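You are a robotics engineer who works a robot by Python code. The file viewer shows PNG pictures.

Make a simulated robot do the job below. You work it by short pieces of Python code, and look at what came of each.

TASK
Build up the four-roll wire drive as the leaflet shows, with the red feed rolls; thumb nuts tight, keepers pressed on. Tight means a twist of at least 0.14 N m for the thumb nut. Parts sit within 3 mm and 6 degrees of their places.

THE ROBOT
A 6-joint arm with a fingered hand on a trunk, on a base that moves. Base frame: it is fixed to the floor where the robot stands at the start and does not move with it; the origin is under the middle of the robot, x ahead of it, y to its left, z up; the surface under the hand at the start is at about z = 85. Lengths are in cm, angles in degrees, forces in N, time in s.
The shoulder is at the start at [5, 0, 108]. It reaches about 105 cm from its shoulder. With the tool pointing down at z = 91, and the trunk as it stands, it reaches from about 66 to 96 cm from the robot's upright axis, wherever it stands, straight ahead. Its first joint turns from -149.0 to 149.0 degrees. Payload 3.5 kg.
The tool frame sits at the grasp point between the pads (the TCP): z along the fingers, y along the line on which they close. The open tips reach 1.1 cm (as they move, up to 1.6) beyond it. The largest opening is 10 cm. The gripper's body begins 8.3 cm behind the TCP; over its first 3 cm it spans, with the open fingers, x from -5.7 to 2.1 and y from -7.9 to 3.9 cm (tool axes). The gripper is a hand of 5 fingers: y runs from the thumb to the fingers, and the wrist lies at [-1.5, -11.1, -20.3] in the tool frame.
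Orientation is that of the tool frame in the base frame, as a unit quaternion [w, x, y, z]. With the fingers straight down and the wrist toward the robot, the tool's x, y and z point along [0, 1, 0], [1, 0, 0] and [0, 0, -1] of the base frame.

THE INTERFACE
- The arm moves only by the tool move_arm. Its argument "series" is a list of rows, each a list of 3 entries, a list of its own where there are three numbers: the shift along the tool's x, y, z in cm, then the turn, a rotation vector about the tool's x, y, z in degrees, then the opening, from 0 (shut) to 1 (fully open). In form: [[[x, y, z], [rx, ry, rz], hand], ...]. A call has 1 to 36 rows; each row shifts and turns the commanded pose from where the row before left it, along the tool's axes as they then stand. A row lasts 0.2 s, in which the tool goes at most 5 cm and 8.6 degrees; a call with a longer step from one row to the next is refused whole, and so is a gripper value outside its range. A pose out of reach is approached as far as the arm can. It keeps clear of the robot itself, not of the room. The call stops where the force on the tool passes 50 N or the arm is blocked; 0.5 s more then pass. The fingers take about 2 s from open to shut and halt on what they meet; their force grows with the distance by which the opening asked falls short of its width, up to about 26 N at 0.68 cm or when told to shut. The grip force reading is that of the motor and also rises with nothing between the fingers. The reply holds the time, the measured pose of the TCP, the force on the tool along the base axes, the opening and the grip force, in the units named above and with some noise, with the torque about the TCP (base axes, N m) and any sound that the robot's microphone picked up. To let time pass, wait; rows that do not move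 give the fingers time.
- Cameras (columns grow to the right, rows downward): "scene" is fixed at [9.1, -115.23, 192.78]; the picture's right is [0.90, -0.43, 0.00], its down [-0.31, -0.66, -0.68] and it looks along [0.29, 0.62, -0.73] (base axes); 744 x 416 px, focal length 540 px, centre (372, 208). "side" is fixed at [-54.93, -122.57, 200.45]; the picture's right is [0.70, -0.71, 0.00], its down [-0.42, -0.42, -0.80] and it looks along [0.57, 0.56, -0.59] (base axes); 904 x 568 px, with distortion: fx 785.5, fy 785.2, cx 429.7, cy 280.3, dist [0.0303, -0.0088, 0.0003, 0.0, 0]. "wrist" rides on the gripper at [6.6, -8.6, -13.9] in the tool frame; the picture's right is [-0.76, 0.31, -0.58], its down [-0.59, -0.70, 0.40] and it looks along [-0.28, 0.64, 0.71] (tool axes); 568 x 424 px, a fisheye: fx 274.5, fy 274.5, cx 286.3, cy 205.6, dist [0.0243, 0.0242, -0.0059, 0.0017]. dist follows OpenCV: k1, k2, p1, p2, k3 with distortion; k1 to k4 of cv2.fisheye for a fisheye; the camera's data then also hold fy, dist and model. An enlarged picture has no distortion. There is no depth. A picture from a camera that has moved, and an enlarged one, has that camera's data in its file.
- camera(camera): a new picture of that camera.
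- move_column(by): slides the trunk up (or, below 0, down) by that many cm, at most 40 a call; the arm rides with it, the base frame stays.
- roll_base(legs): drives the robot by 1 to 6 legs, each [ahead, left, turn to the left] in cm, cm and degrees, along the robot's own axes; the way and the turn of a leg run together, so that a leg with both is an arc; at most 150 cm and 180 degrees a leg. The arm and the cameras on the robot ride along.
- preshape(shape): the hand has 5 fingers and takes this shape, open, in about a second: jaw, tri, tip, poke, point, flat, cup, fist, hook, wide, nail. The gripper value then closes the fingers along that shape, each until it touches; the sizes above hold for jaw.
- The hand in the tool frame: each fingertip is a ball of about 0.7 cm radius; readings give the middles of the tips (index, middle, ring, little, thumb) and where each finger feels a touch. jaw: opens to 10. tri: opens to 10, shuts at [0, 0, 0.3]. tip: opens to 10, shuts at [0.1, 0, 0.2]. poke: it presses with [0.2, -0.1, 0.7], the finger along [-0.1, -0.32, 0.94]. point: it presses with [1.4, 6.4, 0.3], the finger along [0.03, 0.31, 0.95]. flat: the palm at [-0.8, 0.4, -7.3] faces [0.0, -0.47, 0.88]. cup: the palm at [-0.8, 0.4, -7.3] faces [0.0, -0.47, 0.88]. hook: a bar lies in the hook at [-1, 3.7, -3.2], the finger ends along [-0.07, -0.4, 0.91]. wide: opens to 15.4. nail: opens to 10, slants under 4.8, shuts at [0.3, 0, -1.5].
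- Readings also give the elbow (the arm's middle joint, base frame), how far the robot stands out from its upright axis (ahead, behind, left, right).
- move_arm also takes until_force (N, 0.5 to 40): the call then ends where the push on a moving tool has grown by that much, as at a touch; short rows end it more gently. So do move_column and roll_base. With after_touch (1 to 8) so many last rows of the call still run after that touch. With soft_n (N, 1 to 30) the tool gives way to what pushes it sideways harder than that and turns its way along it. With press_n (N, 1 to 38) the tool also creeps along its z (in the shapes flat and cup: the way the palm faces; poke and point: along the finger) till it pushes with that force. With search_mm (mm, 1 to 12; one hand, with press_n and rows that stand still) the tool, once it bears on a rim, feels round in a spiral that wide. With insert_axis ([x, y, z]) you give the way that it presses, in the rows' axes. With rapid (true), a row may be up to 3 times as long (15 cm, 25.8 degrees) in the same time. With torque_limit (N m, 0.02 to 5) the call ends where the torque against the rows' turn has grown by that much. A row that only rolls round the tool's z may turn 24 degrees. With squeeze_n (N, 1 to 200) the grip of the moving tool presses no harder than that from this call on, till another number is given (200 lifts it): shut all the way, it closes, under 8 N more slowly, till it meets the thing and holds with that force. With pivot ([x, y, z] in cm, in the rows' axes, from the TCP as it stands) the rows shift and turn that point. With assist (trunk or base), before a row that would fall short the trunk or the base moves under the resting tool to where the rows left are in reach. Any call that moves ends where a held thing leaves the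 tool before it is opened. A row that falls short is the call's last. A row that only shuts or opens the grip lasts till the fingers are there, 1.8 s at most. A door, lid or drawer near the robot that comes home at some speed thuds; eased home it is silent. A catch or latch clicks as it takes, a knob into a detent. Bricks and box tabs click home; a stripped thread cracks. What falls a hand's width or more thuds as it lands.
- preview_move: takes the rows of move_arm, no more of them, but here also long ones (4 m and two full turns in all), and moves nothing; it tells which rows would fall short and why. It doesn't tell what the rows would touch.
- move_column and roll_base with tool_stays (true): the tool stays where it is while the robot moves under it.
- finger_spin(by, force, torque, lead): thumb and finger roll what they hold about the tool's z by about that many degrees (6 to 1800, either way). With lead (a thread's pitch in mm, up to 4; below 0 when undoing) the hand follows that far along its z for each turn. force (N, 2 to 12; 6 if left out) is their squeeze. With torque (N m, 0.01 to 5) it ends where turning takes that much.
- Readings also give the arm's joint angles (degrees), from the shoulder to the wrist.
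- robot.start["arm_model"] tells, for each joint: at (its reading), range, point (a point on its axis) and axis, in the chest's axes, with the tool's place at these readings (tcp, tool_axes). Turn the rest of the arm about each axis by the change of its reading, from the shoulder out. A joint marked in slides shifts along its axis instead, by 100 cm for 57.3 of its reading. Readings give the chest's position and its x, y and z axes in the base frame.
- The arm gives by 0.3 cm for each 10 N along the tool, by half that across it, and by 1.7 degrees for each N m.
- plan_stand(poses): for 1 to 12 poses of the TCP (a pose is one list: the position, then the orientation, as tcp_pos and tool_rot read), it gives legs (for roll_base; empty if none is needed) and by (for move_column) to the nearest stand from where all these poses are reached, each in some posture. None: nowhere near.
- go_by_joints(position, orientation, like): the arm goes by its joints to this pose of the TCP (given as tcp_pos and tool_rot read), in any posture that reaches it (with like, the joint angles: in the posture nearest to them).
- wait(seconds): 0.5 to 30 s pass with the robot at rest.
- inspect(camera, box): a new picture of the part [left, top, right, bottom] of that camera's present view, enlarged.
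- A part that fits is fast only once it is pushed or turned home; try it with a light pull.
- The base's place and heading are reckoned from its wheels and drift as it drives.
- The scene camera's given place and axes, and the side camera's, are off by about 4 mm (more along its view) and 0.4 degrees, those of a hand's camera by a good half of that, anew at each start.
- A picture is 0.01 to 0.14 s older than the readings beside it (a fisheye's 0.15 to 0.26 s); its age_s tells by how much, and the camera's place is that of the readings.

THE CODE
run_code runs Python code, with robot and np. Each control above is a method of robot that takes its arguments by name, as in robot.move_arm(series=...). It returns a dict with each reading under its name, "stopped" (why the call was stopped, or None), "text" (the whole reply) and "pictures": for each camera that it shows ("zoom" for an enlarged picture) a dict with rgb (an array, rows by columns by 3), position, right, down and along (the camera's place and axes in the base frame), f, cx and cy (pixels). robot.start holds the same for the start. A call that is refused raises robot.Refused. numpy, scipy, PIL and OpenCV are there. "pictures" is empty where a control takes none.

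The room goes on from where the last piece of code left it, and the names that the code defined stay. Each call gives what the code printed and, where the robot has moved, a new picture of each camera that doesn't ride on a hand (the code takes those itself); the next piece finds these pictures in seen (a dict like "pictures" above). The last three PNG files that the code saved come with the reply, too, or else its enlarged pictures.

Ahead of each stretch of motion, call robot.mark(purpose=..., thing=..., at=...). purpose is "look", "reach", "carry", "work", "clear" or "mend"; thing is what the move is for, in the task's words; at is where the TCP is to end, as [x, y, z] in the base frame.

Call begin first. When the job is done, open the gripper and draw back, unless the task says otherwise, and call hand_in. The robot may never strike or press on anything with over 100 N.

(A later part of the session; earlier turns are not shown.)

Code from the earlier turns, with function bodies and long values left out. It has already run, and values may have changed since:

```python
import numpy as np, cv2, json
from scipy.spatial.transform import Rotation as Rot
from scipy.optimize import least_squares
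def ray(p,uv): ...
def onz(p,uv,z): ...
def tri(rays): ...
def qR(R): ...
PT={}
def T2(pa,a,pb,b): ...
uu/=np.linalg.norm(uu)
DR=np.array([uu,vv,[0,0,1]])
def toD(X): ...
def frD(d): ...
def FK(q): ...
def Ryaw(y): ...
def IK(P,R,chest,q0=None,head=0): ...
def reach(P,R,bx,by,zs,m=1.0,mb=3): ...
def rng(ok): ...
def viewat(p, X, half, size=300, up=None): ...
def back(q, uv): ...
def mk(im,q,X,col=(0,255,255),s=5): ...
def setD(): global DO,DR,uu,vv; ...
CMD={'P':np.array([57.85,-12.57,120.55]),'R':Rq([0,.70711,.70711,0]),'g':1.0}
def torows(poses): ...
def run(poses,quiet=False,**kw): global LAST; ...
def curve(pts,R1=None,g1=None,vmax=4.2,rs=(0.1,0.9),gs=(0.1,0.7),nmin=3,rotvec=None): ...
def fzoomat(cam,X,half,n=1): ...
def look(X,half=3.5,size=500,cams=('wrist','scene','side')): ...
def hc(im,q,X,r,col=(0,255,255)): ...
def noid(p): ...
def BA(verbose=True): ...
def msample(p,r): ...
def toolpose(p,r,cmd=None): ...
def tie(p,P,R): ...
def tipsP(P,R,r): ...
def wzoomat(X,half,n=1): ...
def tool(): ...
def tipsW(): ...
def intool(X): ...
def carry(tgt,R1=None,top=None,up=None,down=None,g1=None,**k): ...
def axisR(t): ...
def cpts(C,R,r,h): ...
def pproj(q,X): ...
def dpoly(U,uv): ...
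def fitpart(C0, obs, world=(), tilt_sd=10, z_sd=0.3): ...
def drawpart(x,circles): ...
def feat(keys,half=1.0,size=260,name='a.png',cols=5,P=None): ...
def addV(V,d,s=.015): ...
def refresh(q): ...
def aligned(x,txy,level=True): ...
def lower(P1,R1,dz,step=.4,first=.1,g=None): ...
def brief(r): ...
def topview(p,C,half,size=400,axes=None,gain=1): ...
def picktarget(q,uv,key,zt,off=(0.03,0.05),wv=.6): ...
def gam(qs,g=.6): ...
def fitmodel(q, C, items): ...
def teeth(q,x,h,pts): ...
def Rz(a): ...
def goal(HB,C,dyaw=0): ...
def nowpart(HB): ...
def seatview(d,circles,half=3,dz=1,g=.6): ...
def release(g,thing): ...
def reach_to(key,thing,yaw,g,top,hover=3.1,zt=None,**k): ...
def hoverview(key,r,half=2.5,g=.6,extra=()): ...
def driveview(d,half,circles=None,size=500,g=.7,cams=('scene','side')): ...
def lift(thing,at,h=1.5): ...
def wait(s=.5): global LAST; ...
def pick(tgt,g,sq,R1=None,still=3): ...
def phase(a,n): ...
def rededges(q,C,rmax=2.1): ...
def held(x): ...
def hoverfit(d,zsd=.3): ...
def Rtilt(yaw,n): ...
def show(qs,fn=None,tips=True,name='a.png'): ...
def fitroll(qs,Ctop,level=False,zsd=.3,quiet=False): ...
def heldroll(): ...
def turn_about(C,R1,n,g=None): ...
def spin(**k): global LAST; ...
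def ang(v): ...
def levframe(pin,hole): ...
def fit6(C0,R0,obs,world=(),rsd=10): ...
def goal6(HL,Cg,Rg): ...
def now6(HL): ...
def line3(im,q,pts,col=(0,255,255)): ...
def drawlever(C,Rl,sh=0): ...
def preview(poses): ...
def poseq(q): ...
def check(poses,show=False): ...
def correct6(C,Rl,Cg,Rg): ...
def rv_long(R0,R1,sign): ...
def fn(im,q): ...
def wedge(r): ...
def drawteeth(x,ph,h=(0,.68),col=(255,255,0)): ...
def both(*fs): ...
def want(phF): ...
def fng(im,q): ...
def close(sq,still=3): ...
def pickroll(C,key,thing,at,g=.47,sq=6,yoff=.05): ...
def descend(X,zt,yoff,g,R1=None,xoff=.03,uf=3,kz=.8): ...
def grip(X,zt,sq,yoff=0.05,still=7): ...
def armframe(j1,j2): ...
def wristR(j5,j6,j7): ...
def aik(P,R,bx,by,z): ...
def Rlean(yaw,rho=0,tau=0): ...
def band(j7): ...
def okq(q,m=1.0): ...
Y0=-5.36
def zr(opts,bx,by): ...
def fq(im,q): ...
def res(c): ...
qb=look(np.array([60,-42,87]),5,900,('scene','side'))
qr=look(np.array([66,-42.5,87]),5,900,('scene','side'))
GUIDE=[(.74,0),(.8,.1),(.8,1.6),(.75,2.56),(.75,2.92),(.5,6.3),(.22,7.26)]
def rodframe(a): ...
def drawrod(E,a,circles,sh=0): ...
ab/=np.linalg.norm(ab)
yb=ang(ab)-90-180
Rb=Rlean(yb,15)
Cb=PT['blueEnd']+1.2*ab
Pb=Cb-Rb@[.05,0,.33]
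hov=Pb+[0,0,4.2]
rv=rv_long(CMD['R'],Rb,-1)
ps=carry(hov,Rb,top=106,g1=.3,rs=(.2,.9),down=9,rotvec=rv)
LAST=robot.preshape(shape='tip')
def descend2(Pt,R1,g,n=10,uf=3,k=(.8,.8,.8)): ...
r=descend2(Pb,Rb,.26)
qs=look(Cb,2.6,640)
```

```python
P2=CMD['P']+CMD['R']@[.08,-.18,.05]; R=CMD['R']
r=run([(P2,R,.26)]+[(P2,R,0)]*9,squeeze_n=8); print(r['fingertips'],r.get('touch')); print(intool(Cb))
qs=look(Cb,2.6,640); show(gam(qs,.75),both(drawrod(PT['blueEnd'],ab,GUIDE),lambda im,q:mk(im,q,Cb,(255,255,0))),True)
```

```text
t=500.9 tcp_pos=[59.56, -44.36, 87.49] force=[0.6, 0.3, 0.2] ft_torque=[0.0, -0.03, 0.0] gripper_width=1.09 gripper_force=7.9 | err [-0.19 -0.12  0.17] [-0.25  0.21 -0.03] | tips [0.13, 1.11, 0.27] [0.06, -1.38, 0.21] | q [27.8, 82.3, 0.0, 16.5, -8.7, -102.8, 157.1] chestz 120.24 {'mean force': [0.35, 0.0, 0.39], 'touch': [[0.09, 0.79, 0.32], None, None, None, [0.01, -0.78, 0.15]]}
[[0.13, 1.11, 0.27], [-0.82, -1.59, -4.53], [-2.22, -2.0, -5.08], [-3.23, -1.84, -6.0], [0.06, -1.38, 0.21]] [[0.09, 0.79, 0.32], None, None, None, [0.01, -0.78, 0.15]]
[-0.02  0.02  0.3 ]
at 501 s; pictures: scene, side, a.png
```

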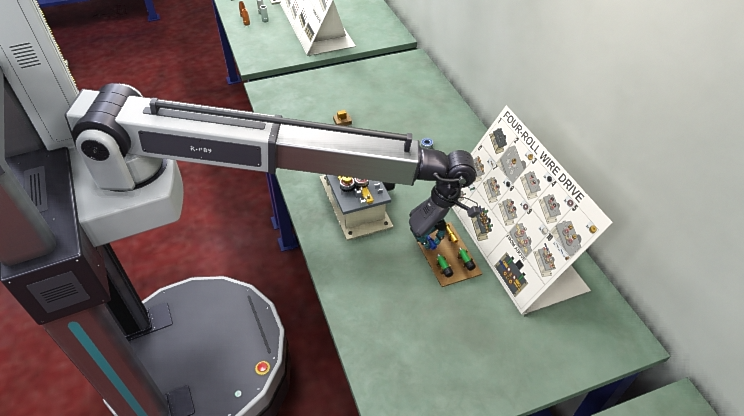

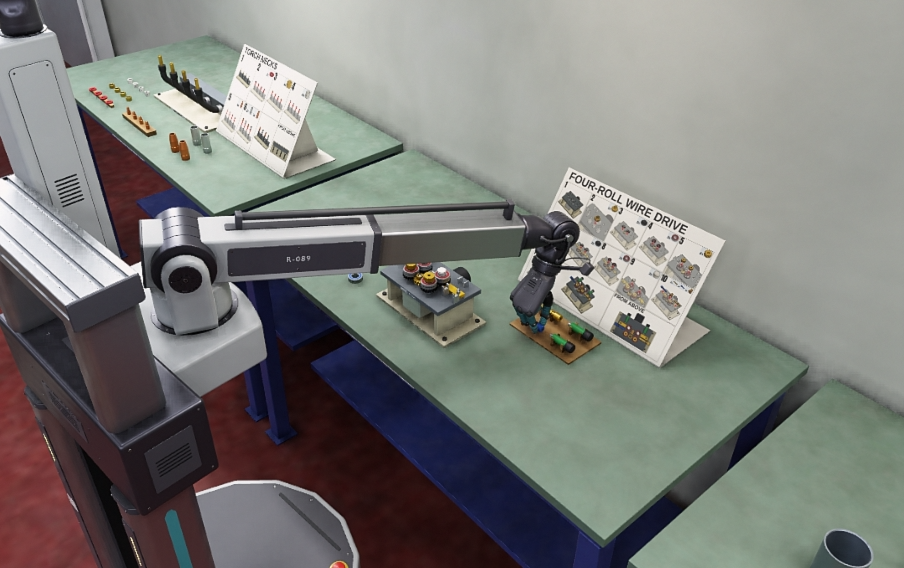

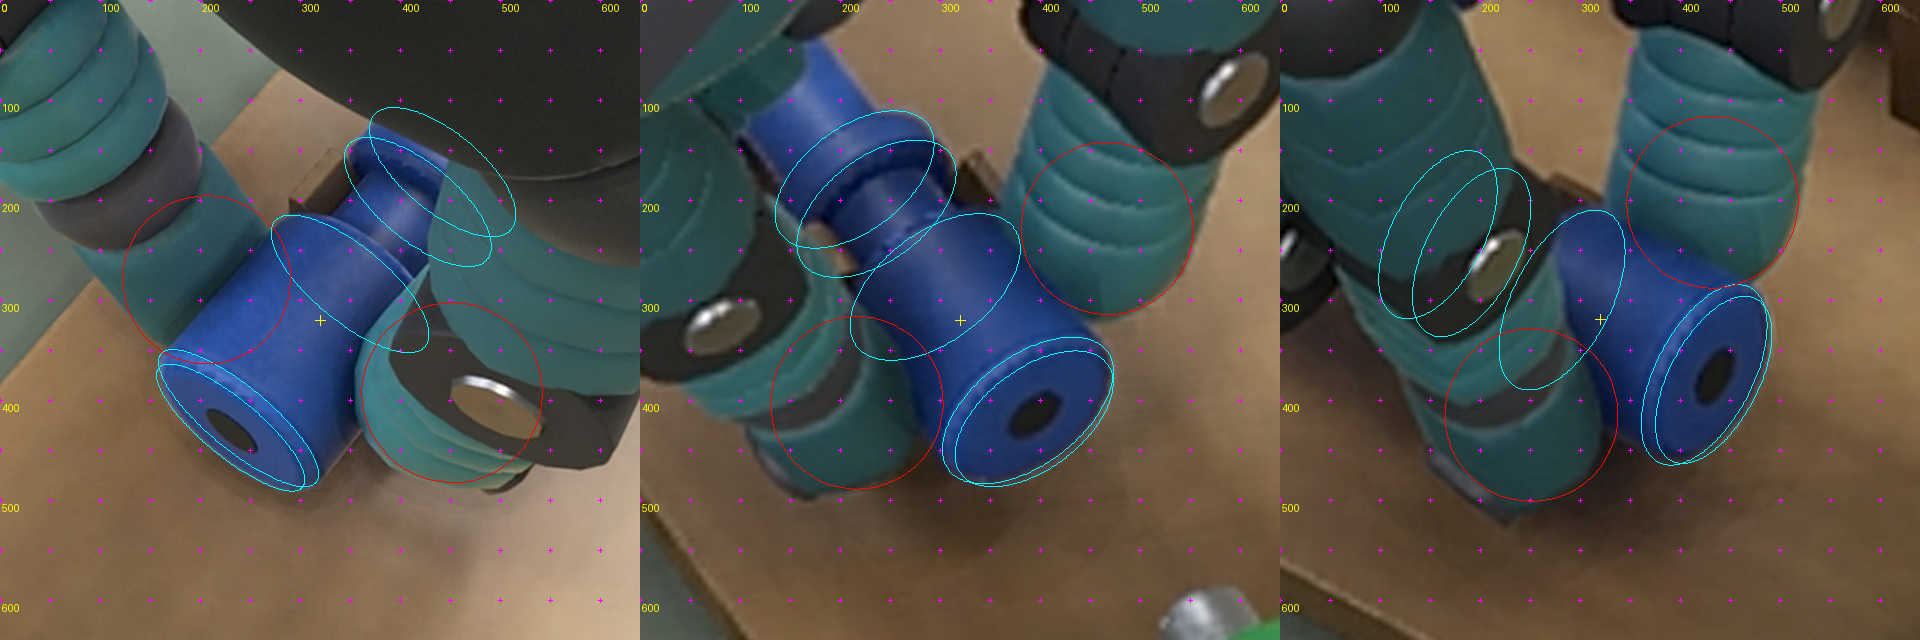

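```python
P,R=tool(); HG=(R.T@(PT['blueEnd']-P),R.T@ab); print(HG)
r=lift('blue wire guide',frD([-10.85,1.88,2.5]),h=1.6); print(r['fingertips'],r.get('touch'))
def nowrod(HG):
    P,R=tool(); return P+R@HG[0],R@HG[1]
E,a_=nowrod(HG)
qs=look(E+a_*3.2,4.5,640); show(gam(qs,.75),drawrod(E,a_,GUIDE),False)
```

```text
(array([1.18, 0.03, 0.3 ]), array([-1., -0., -0.]))
t=502.2 tcp_pos=[59.49, -44.31, 89.14] force=[0.6, 0.3, 0.7] ft_torque=[0.01, -0.02, -0.01] gripper_width=1.09 gripper_force=8.1 | err [-0.26 -0.07  0.22] [-0.25  0.21 -0.03] | tips [0.13, 1.11, 0.27] [0.06, -1.38, 0.21] | q [27.9, 83.4, 0.0, 16.4, -8.8, -103.9, 156.8] chestz 120.23 {'touch': [[0.11, 0.8, 0.33], None, None, None, [-0.1, -0.82, 0.19]]}
[[0.13, 1.11, 0.27], [-0.79, -1.63, -4.93], [-2.27, -1.88, -5.51], [-3.18, -1.65, -6.15], [0.06, -1.38, 0.21]] [[0.11, 0.8, 0.33], None, None, None, [-0.1, -0.82, 0.19]]
at 502 s; pictures: scene, side, a.png
```

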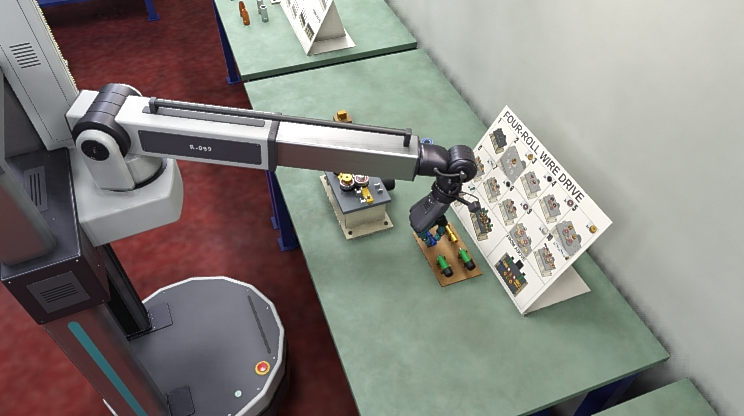

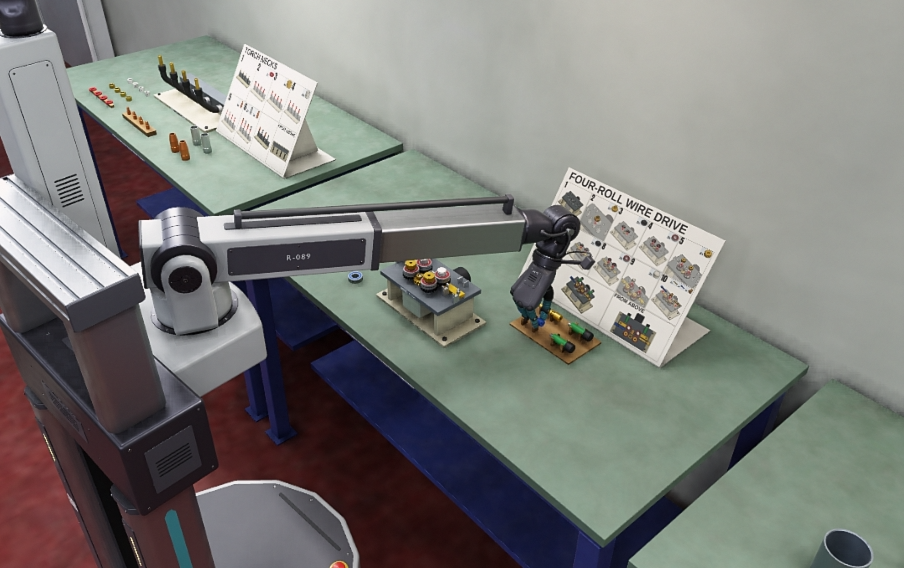

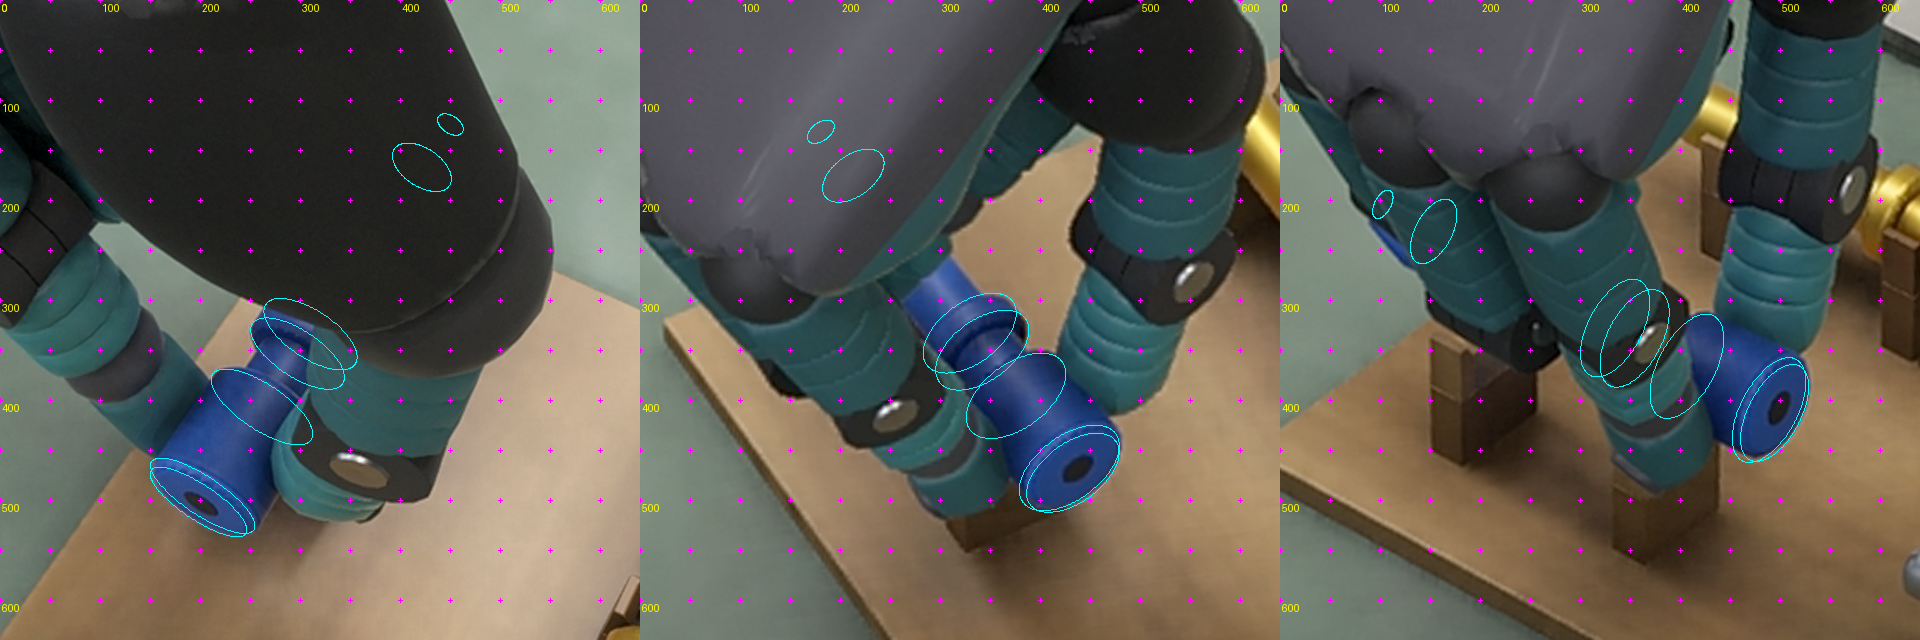

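```python
def rodgoal(HG,Eg,ag,Rnom):
    # tool pose near Rnom that puts the rod's end at Eg with its axis along ag
    a=Rnom@HG[1]; rv=np.cross(a,ag); s=np.linalg.norm(rv); R1=Rot.from_rotvec(rv/max(s,1e-9)*np.arcsin(s)).as_matrix()@Rnom
    return Eg-R1@HG[0],R1
EL=frD([-12.04,1.88,2.2]); ER=frD([12.04,1.88,2.2])
P1,R1=rodgoal(HG,EL,uu,Rlean(Y0,15)); print(P1,toD(P1))
bx,by,hd_=LAST['robot x, y, heading']; shift=np.array([-13.3-bx,-4-by,0]); print(shift)
tgt=P1+[0,0,4.0]-shift
rv=rv_long(CMD['R'],R1,+1); print(rv)
P0=CMD['P']; pts=[P0+[0,0,3],P0+[0,0,11],np.r_[60,-32,104],np.r_[tgt[:2]+[1.5,-6],104.5],np.r_[tgt[:2],103],tgt]
y0_=ang(CMD['R'][:,1])%360-360
ps=curve(pts,R1,vmax=3.0,rs=(.1,.97),rotvec=rv); 
# keep the guide level: yaw about the vertical with a constant lean
N=len(ps); angs=[np.degrees(Rot.from_matrix(R@CMD['R'].T).magnitude()) for p,R,g in ps]; fr=np.array(angs)/angs[-1]
ps=[(p,Rz(f*(Y0-y0_))@CMD['R'],0) for (p,R,g),f in zip(ps,fr)]
print(len(ps),check(ps,True)); print(np.array([np.r_[toD(p),toD(p+R@(HG[0]+7.26*HG[1])),ang(R[:,1])] for p,R,g in ps]).round(1))
print(aik(P1,R1,-13.3,-4,120.3))
```

```text
[48.93 -9.75 96.41] [-10.86   1.93   2.49]
[-6.36  3.84  0.  ]
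[ -0.03  -0.31 180.22]
[[  28.   84.   16.   -8. -104.  157.]
 [  28.   84.   16.   -8. -104.  157.]
 [  28.   84.   16.   -8. -105.  157.]
 [  28.   85.   16.   -9. -105.  156.]
 [  27.   86.   16.  -10. -105.  153.]
 [  27.   87.   16.  -12. -105.  148.]
 [  27.   88.   15.  -14. -105.  141.]
 [  26.   89.   15.  -16. -105.  133.]
 [  25.   91.   14.  -18. -104.  125.]
 [  24.   92.   13.  -19. -103.  118.]
 [  22.   93.   13.  -20. -101.  111.]
 [  21.   93.   12.  -21.  -99.  105.]
 [  20.   94.   11.  -22.  -97.   98.]
 [  18.   94.   10.  -22.  -95.   91.]
 [  17.   95.    9.  -22.  -93.   85.]
 [  16.   95.    9.  -22.  -91.   78.]
 [  15.   96.    8.  -21.  -89.   72.]
 [  14.   96.    7.  -20.  -87.   65.]
 [  12.   96.    6.  -19.  -85.   58.]
 [  11.   96.    5.  -17.  -83.   52.]
 [  10.   97.    5.  -15.  -81.   45.]
 [   9.   97.    4.  -13.  -79.   38.]
 [   8.   96.    3.  -11.  -77.   31.]
 [   8.   96.    3.   -9.  -76.   23.]
 [   7.   96.    3.   -6.  -74.   15.]
 [   7.   95.    2.   -3.  -73.    8.]
 [   7.   94.    2.   -1.  -72.    2.]
 [   7.   93.    2.    1.  -71.   -1.]
 [   7.   93.    2.    1.  -71.   -2.]
 [   7.   93.    2.    1.  -71.   -2.]]
30 True
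[[  22.5   15.9   -4.9   16.4   16.    -5.1  174.5]
 [  22.5   15.9   -4.5   16.4   16.    -4.8  174.5]
 [  22.5   15.9   -3.9   16.4   16.    -4.1  174.5]
 [  22.4   15.9   -3.    16.4   15.9   -3.3  175.6]
 [  22.4   15.9   -1.9   16.3   15.6   -2.1  178.7]
 [  22.3   15.9   -0.5   16.3   15.    -0.8 -176.1]
 [  22.    15.9    1.1   16.1   14.2    0.8 -168.9]
 [  21.5   15.9    2.9   15.9   13.4    2.6 -160.7]
 [  20.6   15.8    4.5   15.4   12.6    4.2 -152.6]
 [  19.3   15.7    5.9   14.7   11.8    5.6 -144.4]
 [  17.8   15.6    7.    13.7   11.     6.7 -136.3]
 [  16.1   15.4    7.8   12.8   10.3    7.5 -128.2]
 [  14.4   15.2    8.5   11.8    9.7    8.2 -120. ]
 [  12.6   14.9    9.    10.8    9.1    8.7 -111.9]
 [  10.8   14.6    9.4    9.8    8.6    9.1 -103.7]
 [   9.    14.2    9.7    8.9    8.1    9.4  -95.6]
 [   7.2   13.7   10.     8.     7.6    9.7  -87.5]
 [   5.4   13.2   10.1    7.     7.3    9.9  -79.3]
 [   3.6   12.6   10.2    6.     7.    10.   -71.2]
 [   1.8   12.    10.3    5.     6.8   10.   -63. ]
 [   0.1   11.4   10.2    4.     6.7    9.9  -54.9]
 [  -1.7   10.7   10.1    2.8    6.7    9.8  -46.8]
 [  -3.4   10.1    9.9    1.6    6.7    9.6  -38.6]
 [  -4.9    9.6    9.5    0.6    6.9    9.2  -30.5]
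 [  -6.1    9.2    9.    -0.3    7.3    8.7  -22.3]
 [  -7.     8.9    8.3   -1.     7.8    8.   -14.9]
 [  -7.4    8.7    7.6   -1.4    8.2    7.3   -9.5]
 [  -7.6    8.6    7.    -1.5    8.5    6.7   -6.2]
 [  -7.6    8.6    6.6   -1.5    8.6    6.3   -5.3]
 [  -7.6    8.6    6.5   -1.5    8.6    6.2   -5.4]]
[  7.54  88.45  52.04   1.12 -66.44  -2.51]
at 502 s; pictures: scene, side
```

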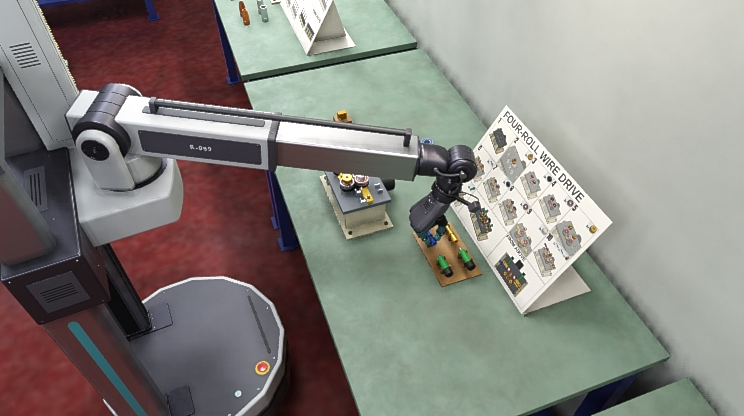

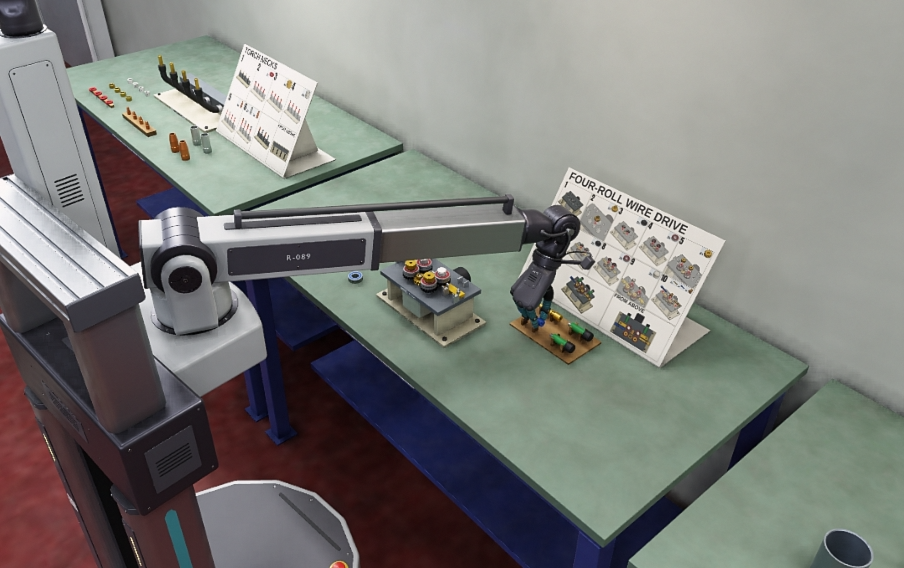

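```python
r=run(ps); print(r['fingertips'],r.get('touch'))
E,a_=nowrod(HG)
qs=look(E+a_*3.4,4.5,640); show(gam(qs,.75),drawrod(E,a_,GUIDE),False)
```

```text
t=508.5 tcp_pos=[55.05, -13.65, 100.6] force=[0.1, 0.3, 0.8] ft_torque=[0.01, 0.02, -0.01] gripper_width=1.06 gripper_force=7.5 | err [-0.24 -0.06  0.19] [-0.15 -0.11 -0.1 ] | tips [0.13, 1.11, 0.27] [-0.01, -1.38, 0.16] | q [7.5, 93.0, 0.0, 2.3, 0.7, -70.8, -2.3] chestz 120.38 {'touch': [[0.08, 0.66, 0.22], None, None, None, [0.02, -0.88, 0.12]]}
[[0.13, 1.11, 0.27], [-0.79, -1.63, -4.93], [-2.27, -1.88, -5.51], [-3.22, -1.71, -6.35], [-0.01, -1.38, 0.16]] [[0.08, 0.66, 0.22], None, None, None, [0.02, -0.88, 0.12]]
at 509 s; pictures: scene, side, a.png
```

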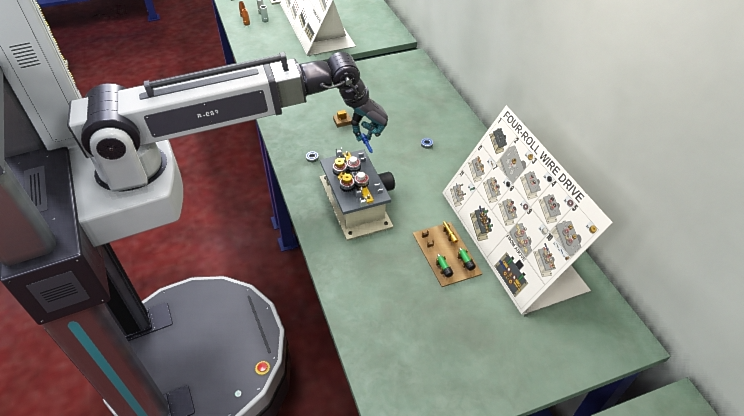

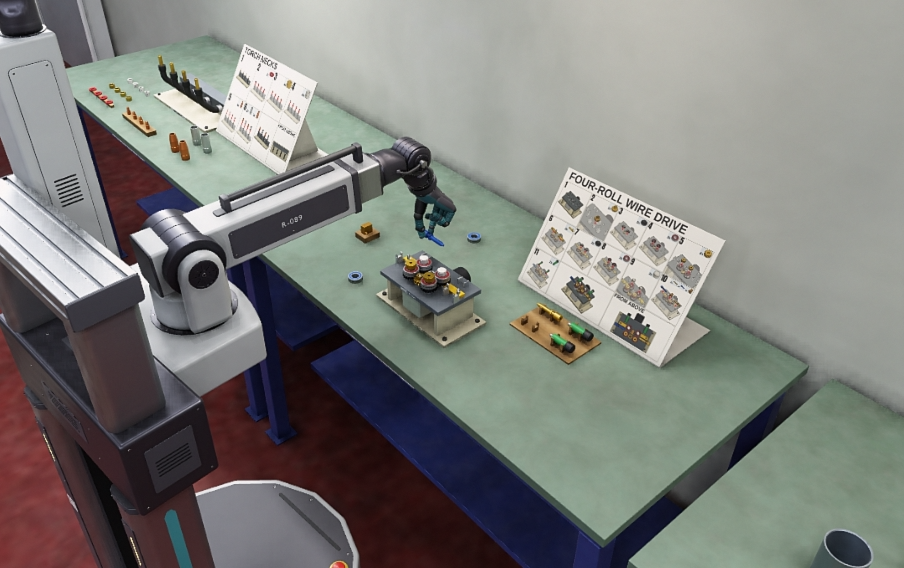

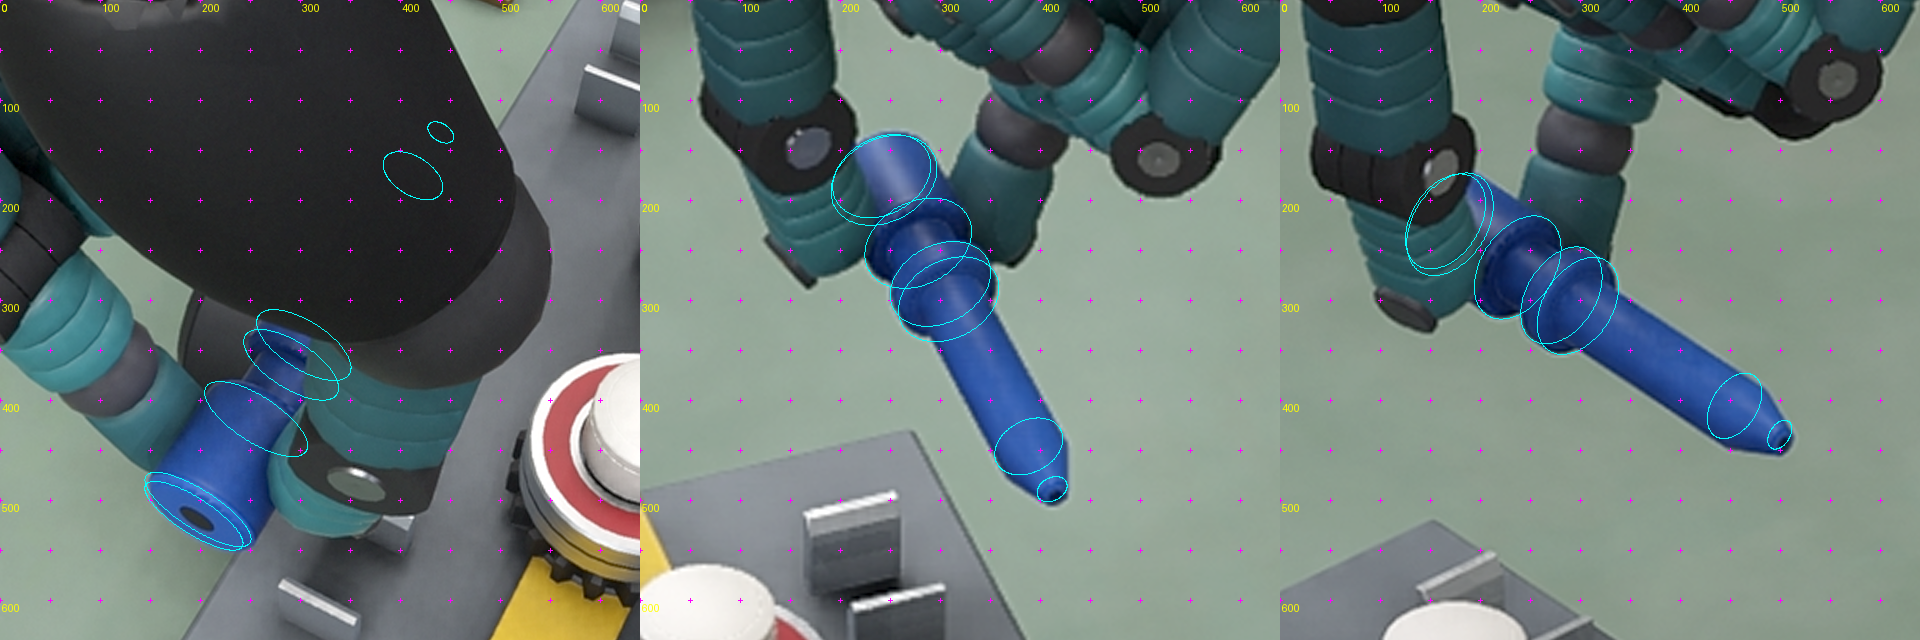

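```python
c,s=np.cos(np.radians(hd_)),np.sin(np.radians(hd_)); off=CMD['P']-tool()[0]
r=robot.roll_base(legs=[[float(c*shift[0]+s*shift[1]),float(-s*shift[0]+c*shift[1]),0.0]]); LAST=r
CMD['P']=np.array(r['tcp_pos'],float)+off; brief(r); print(r['robot x, y, heading'])
CMD['P']=tool()[0]+off
E,a_=nowrod(HG); print(toD(E),DR@a_)
def clipmodel(sg,sh=0):
    def fn(im,q):
        s=sh if q['src']['cam']=='wrist' else 0
        for uc in (6.55,9.95):
            for v_ in (1.05,2.75): line3(im,q,[frD([sg*(uc-.28),v_,0])-s,frD([sg*(uc-.28),v_,2.6])-s,frD([sg*(uc+.28),v_,2.6])-s,frD([sg*(uc+.28),v_,0])-s],(255,0,0))
        mk(im,q,PT['pivL' if sg<0 else 'pivR']-s,(255,0,0))
    return fn
qs=look(frD([-8.4,1.88,4.2]),5,640); show(gam(qs,.75),both(drawrod(E,a_,GUIDE),clipmodel(-1)),False)
```

```text
t=509.9 tcp_pos=[48.78, -9.57, 100.56] force=[-0.4, 0.3, 0.7] ft_torque=[-0.01, -0.01, -0.01] gripper_width=1.03 gripper_force=7.9 | err [-0.21 -0.01  0.15] [-0.15 -0.11 -0.1 ] | tips [0.13, 1.11, 0.27] [0.08, -1.29, 0.27] | q [7.5, 93.0, 0.0, 2.3, 0.7, -70.8, -2.2] chestz 120.31 {'touch': [[0.11, 0.67, 0.29], None, None, None, [0.08, -0.81, 0.14]]}
[-12.96, -3.64, 0.0]
[-12.18   1.64   6.35] [ 1.   -0.    0.01]
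at 510 s; pictures: scene, side, a.png
```

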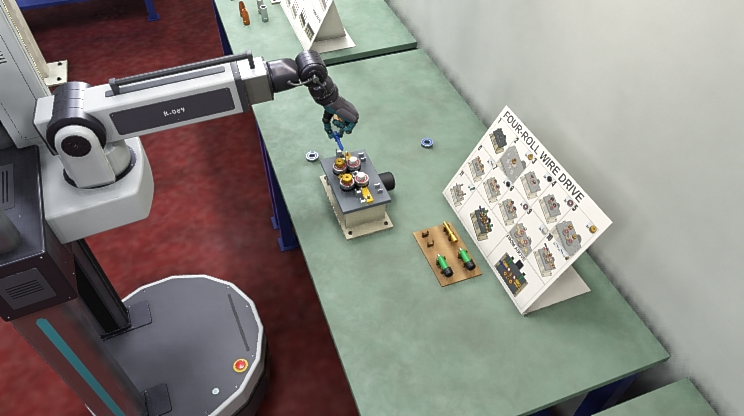

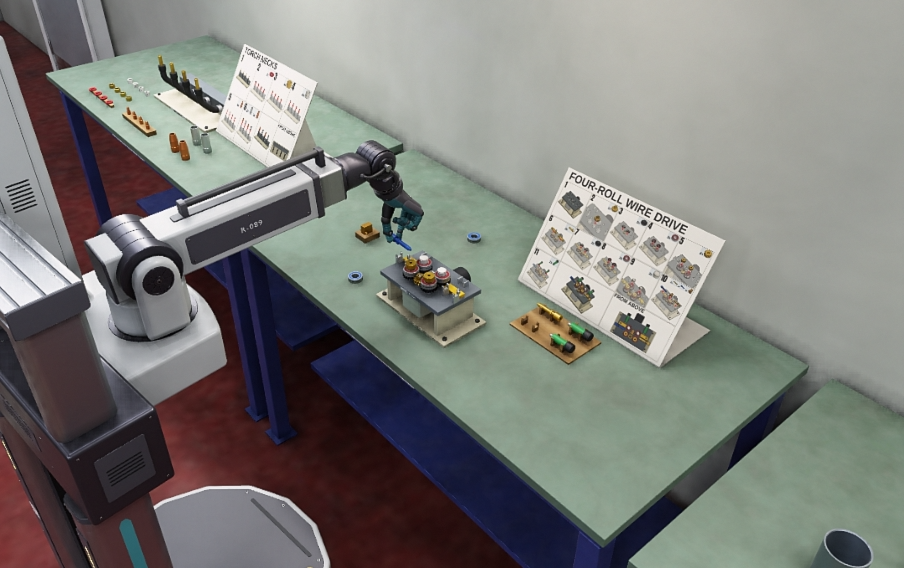

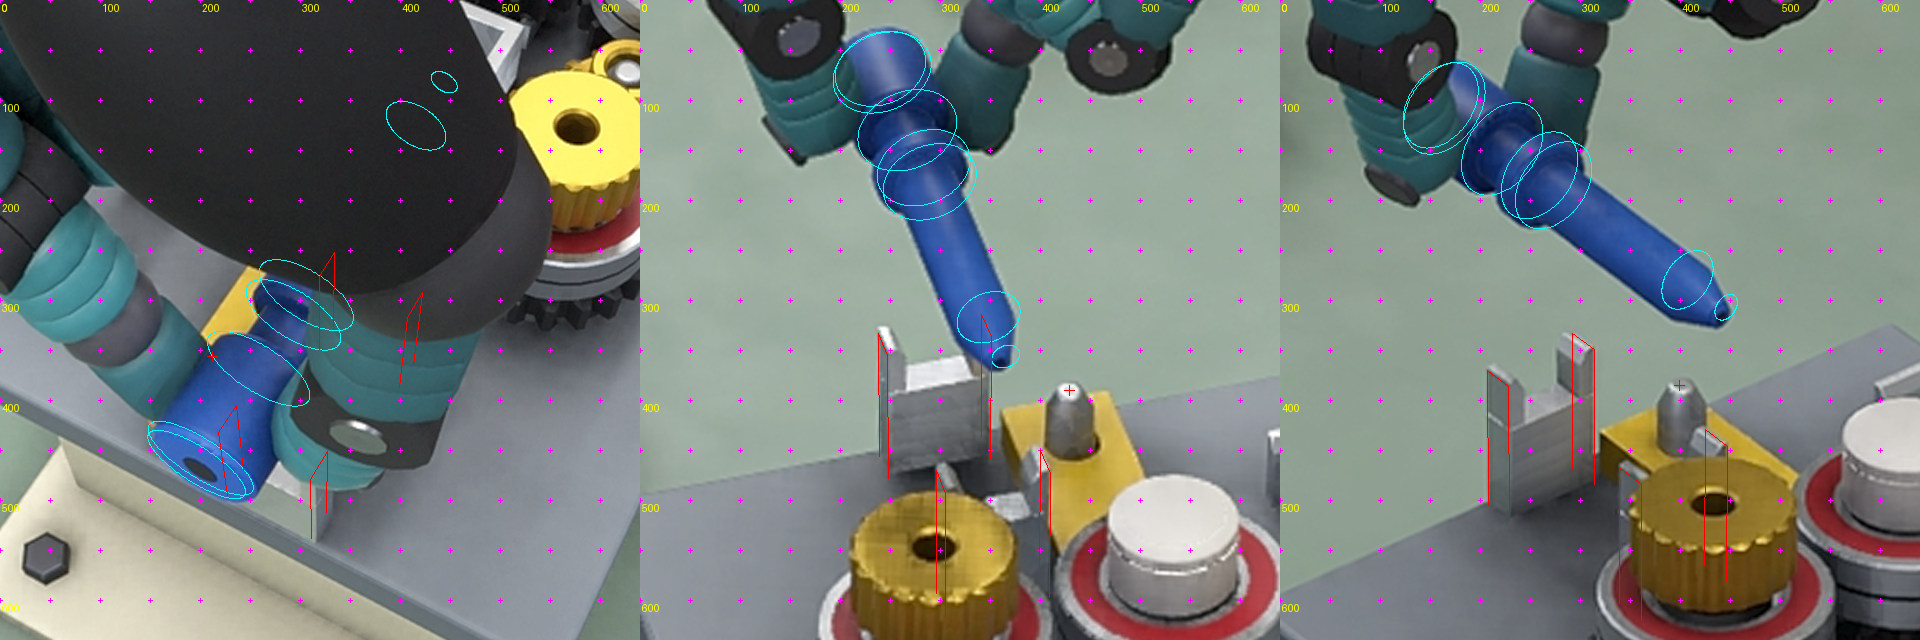

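```python
def fitrod(E0,a0,obs,world=(),esd=.25,asd=4):
    F=rodframe(a0)
    def ax(x): a=a0+F[:,0]*np.radians(x[3])+F[:,1]*np.radians(x[4]); return a/np.linalg.norm(a)
    def res(x):
        a=ax(x); R=rodframe(a); out=[]
        for q,r,h,pts in obs:
            s=np.linalg.norm(E0-q['position'])/q['f']; sh=x[5:8] if q['src']['cam']=='wrist' else 0
            if r==0: out+=list((pproj(q,x[:3]-sh+a*h)[0]-pts[0])*s/.025)
            else: out+=list(dpoly(pproj(q,cpts(x[:3]-sh,R,r,h)),pts)*s/.025)
        for q,X,uv in world:
            s=np.linalg.norm(E0-q['position'])/q['f']; out+=list((pproj(q,np.array(X)-x[5:8])[0]-uv)*s/.03)
        return np.r_[out,x[5:8]/.1,x[3:5]/asd,(x[:3]-E0)/esd]
    s=least_squares(res,np.r_[E0,np.zeros(5)],loss='soft_l1',x_scale=[.1,.1,.1,1,1,.1,.1,.1]); x=s.x; a=ax(x)
    sd=np.sqrt(np.diag(np.linalg.inv(s.jac.T@s.jac)))
    print('end',toD(x[:3]),'axis',DR@a,'wshift',x[5:8],'sd',sd[:5],'rms',np.sqrt(np.mean(s.fun**2)).round(2)); return x[:3],a,x[5:8]
def rodcorrect(E,a,Eg,ag):
    P,R=tool(); rv=np.cross(a,ag); s=np.linalg.norm(rv); dR=Rot.from_rotvec(rv/max(s,1e-9)*np.arcsin(s)).as_matrix()
    return CMD['P']+(Eg+dR@(P-E)-P),dR@CMD['R']
W_,S_,D_=qs
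obs=[(W_,0,0,[(199,470)]),(S_,0,7.26,[(360,362)]),(D_,0,7.26,[(438,320)]),(S_,.8,.1,[(245,28),(275,33)]),(S_,.75,2.92,[(240,190),(262,214),(330,165)]),(D_,.75,2.92,[(250,230),(235,222),(306,165)]),(D_,.8,1.6,[(200,193),(184,175),(255,108)])]
E,a_,sh=fitrod(E,a_,obs,world=[(W_,frD([-10.23,1.05,0]),(313,543))])
P,R=tool(); HG=(R.T@(E-P),R.T@a_)
P1,R1=rodcorrect(E,a_,frD([-12.04,1.89,3.62]),uu); print(P1-CMD['P'])
ps=curve([np.r_[P1[:2],CMD['P'][2]-.7],P1+[0,0,.8],P1],R1,vmax=.9,rs=(0,.7)); r=run(ps,until_force=3); print(r['fingertips'],r.get('touch'))
E,a_=nowrod(HG); print(toD(E),DR@a_)
qs=look(frD([-8.6,1.88,3.0]),4.2,640); show(gam(qs,.75),both(drawrod(E,a_,GUIDE,sh),clipmodel(-1,sh)),False)
```

```text
end [-12.23   1.63   6.43] axis [ 1.   -0.01 -0.03] wshift [ 0.07 -0.02  0.03] sd [0.03 0.03 0.03 0.37 0.46] rms 0.97
[ 0.26 -0.21 -2.77]
t=511.5 tcp_pos=[49.01, -9.79, 97.98] force=[-0.6, -0.3, -0.6] ft_torque=[0.0, 0.02, -0.02] gripper_width=1.03 gripper_force=7.9 | err [-0.16  0.    0.33] [-0.05 -0.2  -0.24] | tips [0.13, 1.11, 0.27] [0.08, -1.29, 0.27] | q [7.1, 90.0, 0.0, 2.5, -0.9, -67.9, -2.5] chestz 120.35 {'touch': [[0.11, 0.69, 0.28], None, None, None, [0.09, -0.79, 0.25]]}
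[[0.13, 1.11, 0.27], [-0.79, -1.63, -4.93], [-2.27, -1.88, -5.51], [-3.29, -1.69, -6.33], [0.08, -1.29, 0.27]] [[0.11, 0.69, 0.28], None, None, None, [0.09, -0.79, 0.25]]
[-12.06   1.94   3.74] [ 1. -0. -0.]
at 512 s; pictures: scene, side, a.png
```

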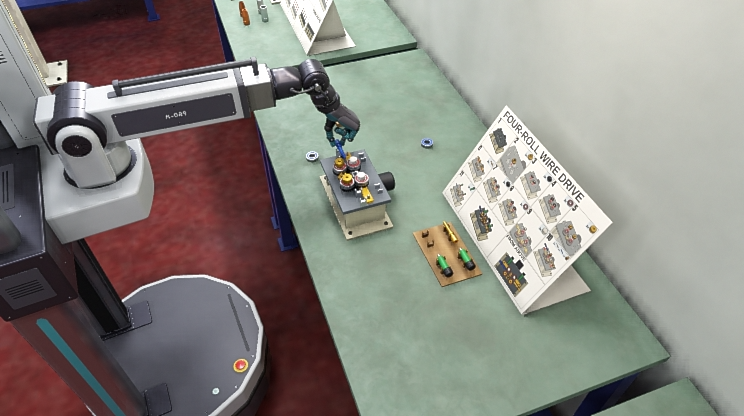

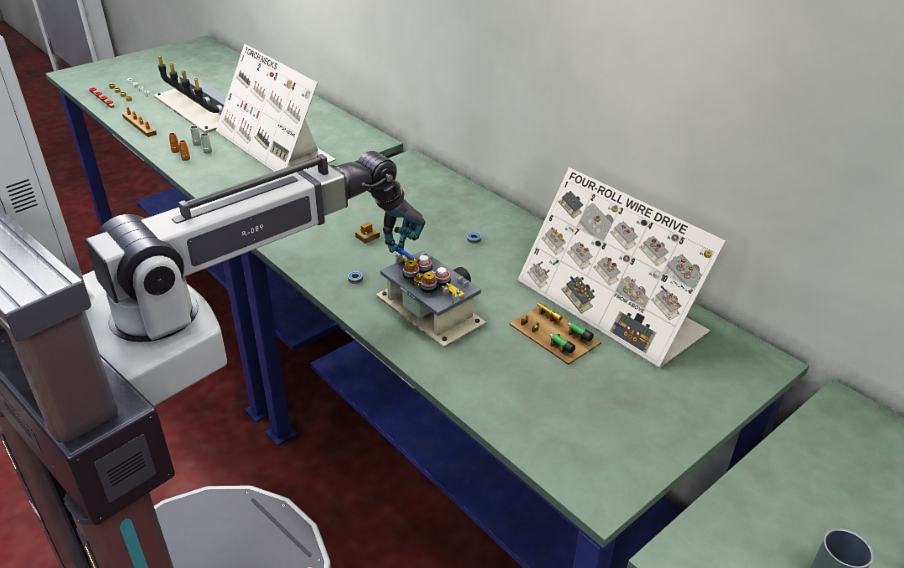

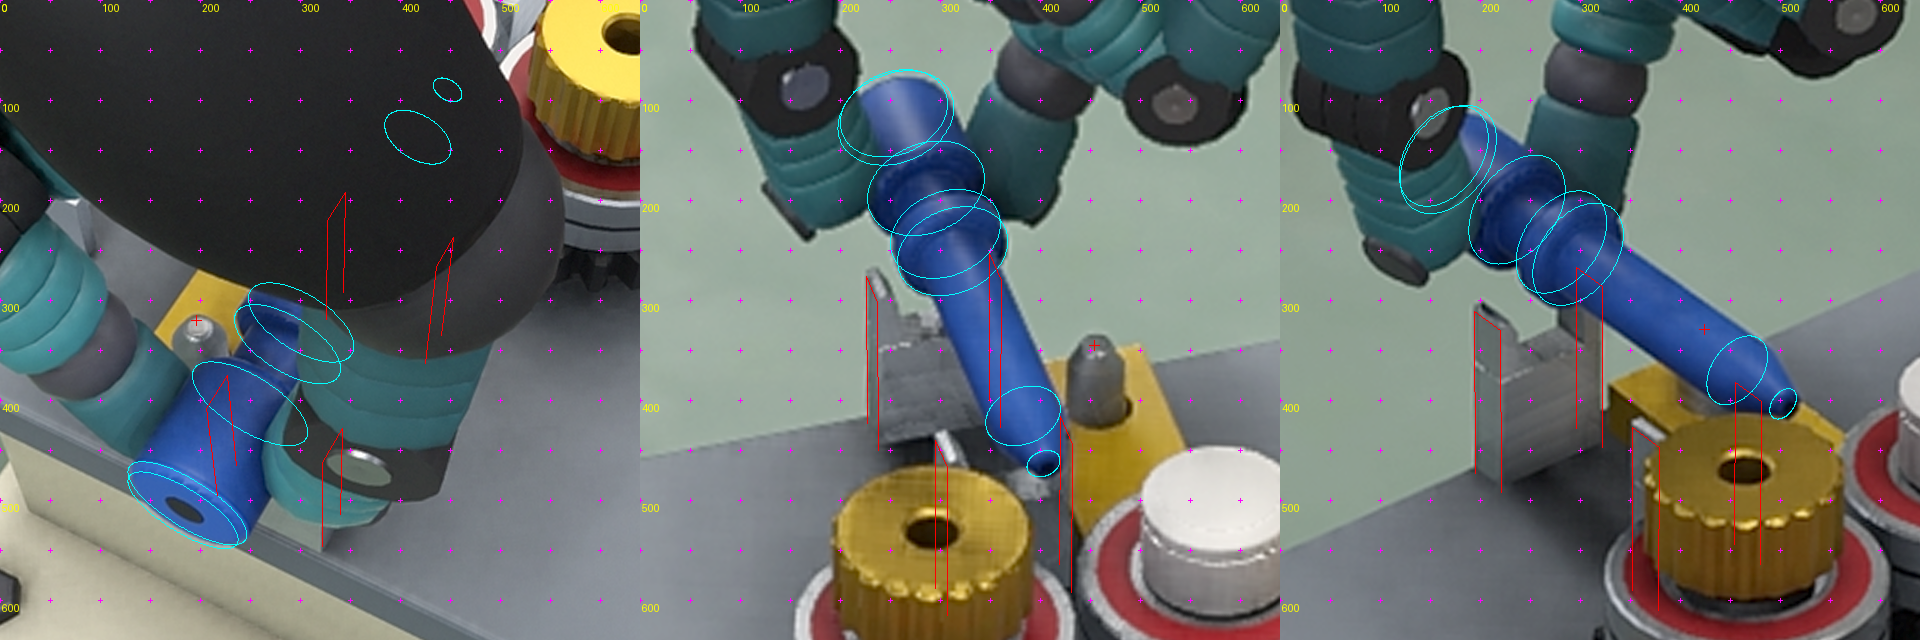

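```python
P1,R1=rodcorrect(E,a_,frD([-12.05,1.88,toD(E)[2]]),uu); print(P1-CMD['P'])
r=run(lower(P1,R1,toD(E)[2]-2.15,step=.25,first=.15),until_force=3); print(r['fingertips'],r.get('touch'))
E,a_=nowrod(HG); print(toD(E),DR@a_)
qs=look(frD([-8.6,1.88,2.4]),4.2,640); show(gam(qs,.75),both(drawrod(EL,uu,GUIDE,sh),clipmodel(-1,sh)),False)
```

```text
[-0.06  0.    0.  ]
t=513.8 tcp_pos=[49.0, -9.77, 96.45] force=[1.9, 0.2, 0.4] ft_torque=[0.02, -0.02, 0.01] gripper_width=1.04 gripper_force=7.7 | err [-0.11  0.02  0.39] [ 0.06 -0.37 -0.35] | tips [0.13, 1.11, 0.27] [0.08, -1.29, 0.27] | q [7.1, 88.5, 0.0, 2.4, -0.9, -66.3, -2.5] chestz 120.35 {'stopped': "stopped in row 8: the force on the tool changed by as much as was asked; the commanded pose now lies on the row's line, as far along as the tool got", 'touch': [[0.05, 0.65, 0.33], None, None, None, [0.04, -0.75, 0.13]]}
[[0.13, 1.11, 0.27], [-0.79, -1.63, -4.93], [-2.27, -1.88, -5.51], [-3.29, -1.69, -6.33], [0.08, -1.29, 0.27]] [[0.05, 0.65, 0.33], None, None, None, [0.04, -0.75, 0.13]]
[-12.02   1.94   2.21] [ 1. -0. -0.]
at 514 s; pictures: scene, side, a.png
```

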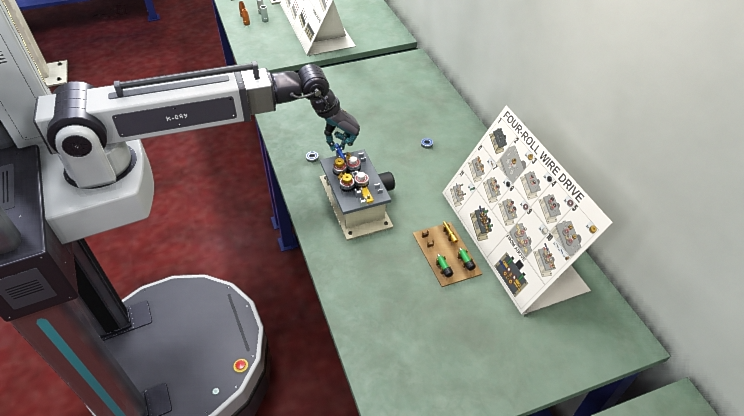

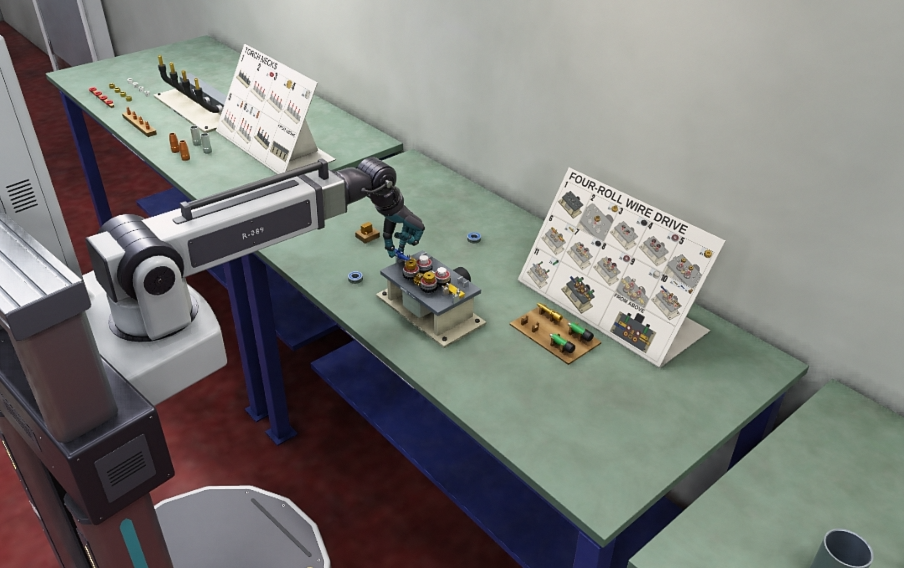

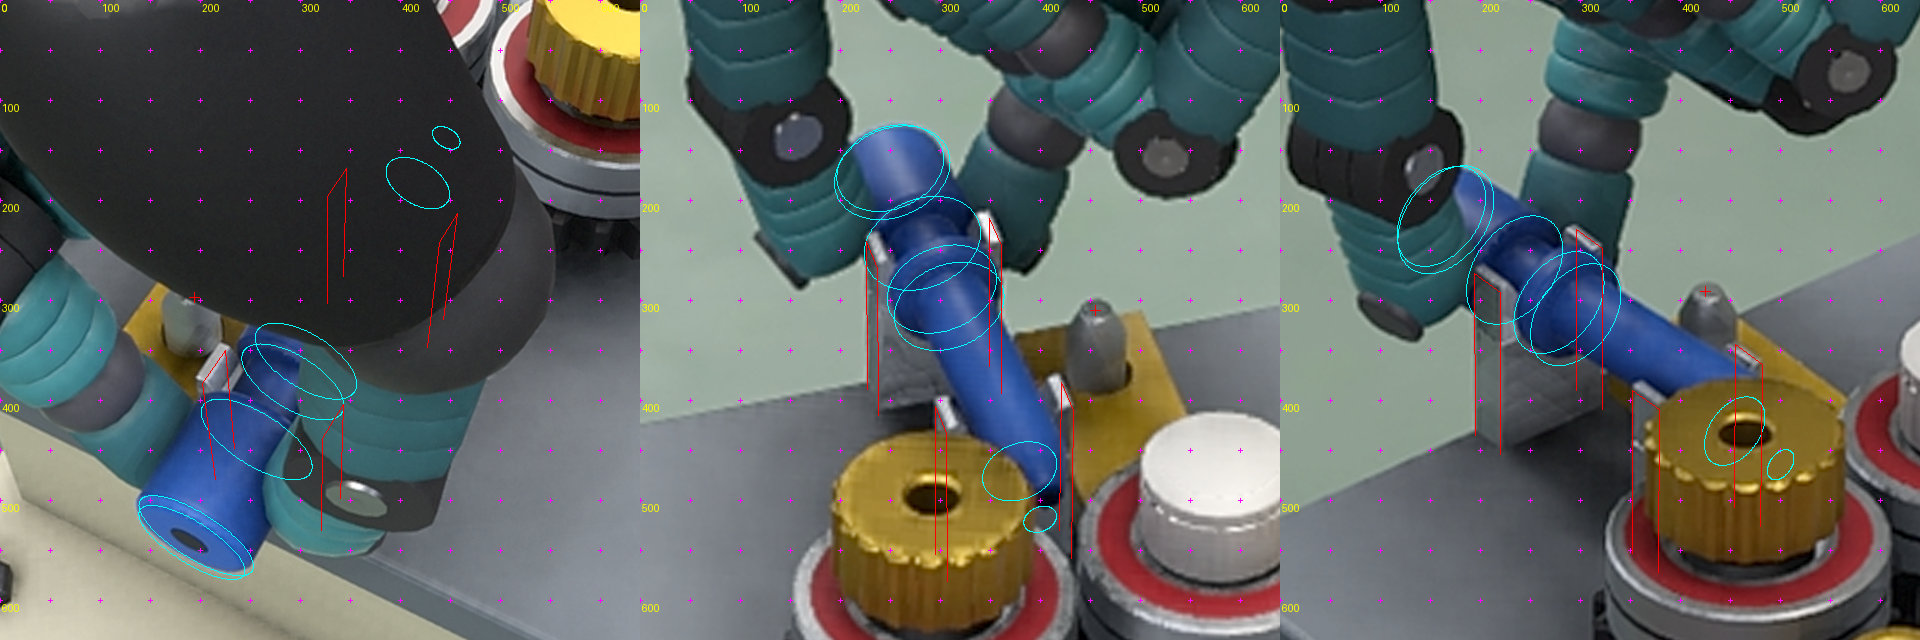

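```python
r=release(.3,'blue wire guide'); print(r['fingertips'],r.get('touch'))
qs=look(frD([-8.6,1.88,2.4]),4.2,640); show(gam(qs,.75),both(drawrod(EL,uu,GUIDE,sh)),False)
```

```text
t=515.5 tcp_pos=[48.89, -9.82, 96.37] force=[0.2, -0.6, -0.1] ft_torque=[0.03, 0.0, -0.01] gripper_width=3.02 gripper_force=0.0 | err [-0.11 -0.05 -0.08] [ 0.07 -0.21 -0.36] | tips [0.04, 2.21, 0.42] [0.11, -2.31, 0.27] | q [7.1, 88.4, 0.0, 2.3, -0.9, -66.3, -2.5] chestz 120.36 {'mean force': [0.37, 0.21, 0.06]}
[[0.04, 2.21, 0.42], [-0.79, -1.32, -3.59], [-2.46, -1.74, -4.13], [-3.24, -1.69, -5.01], [0.11, -2.31, 0.27]] None
at 516 s; pictures: scene, side, a.png
```

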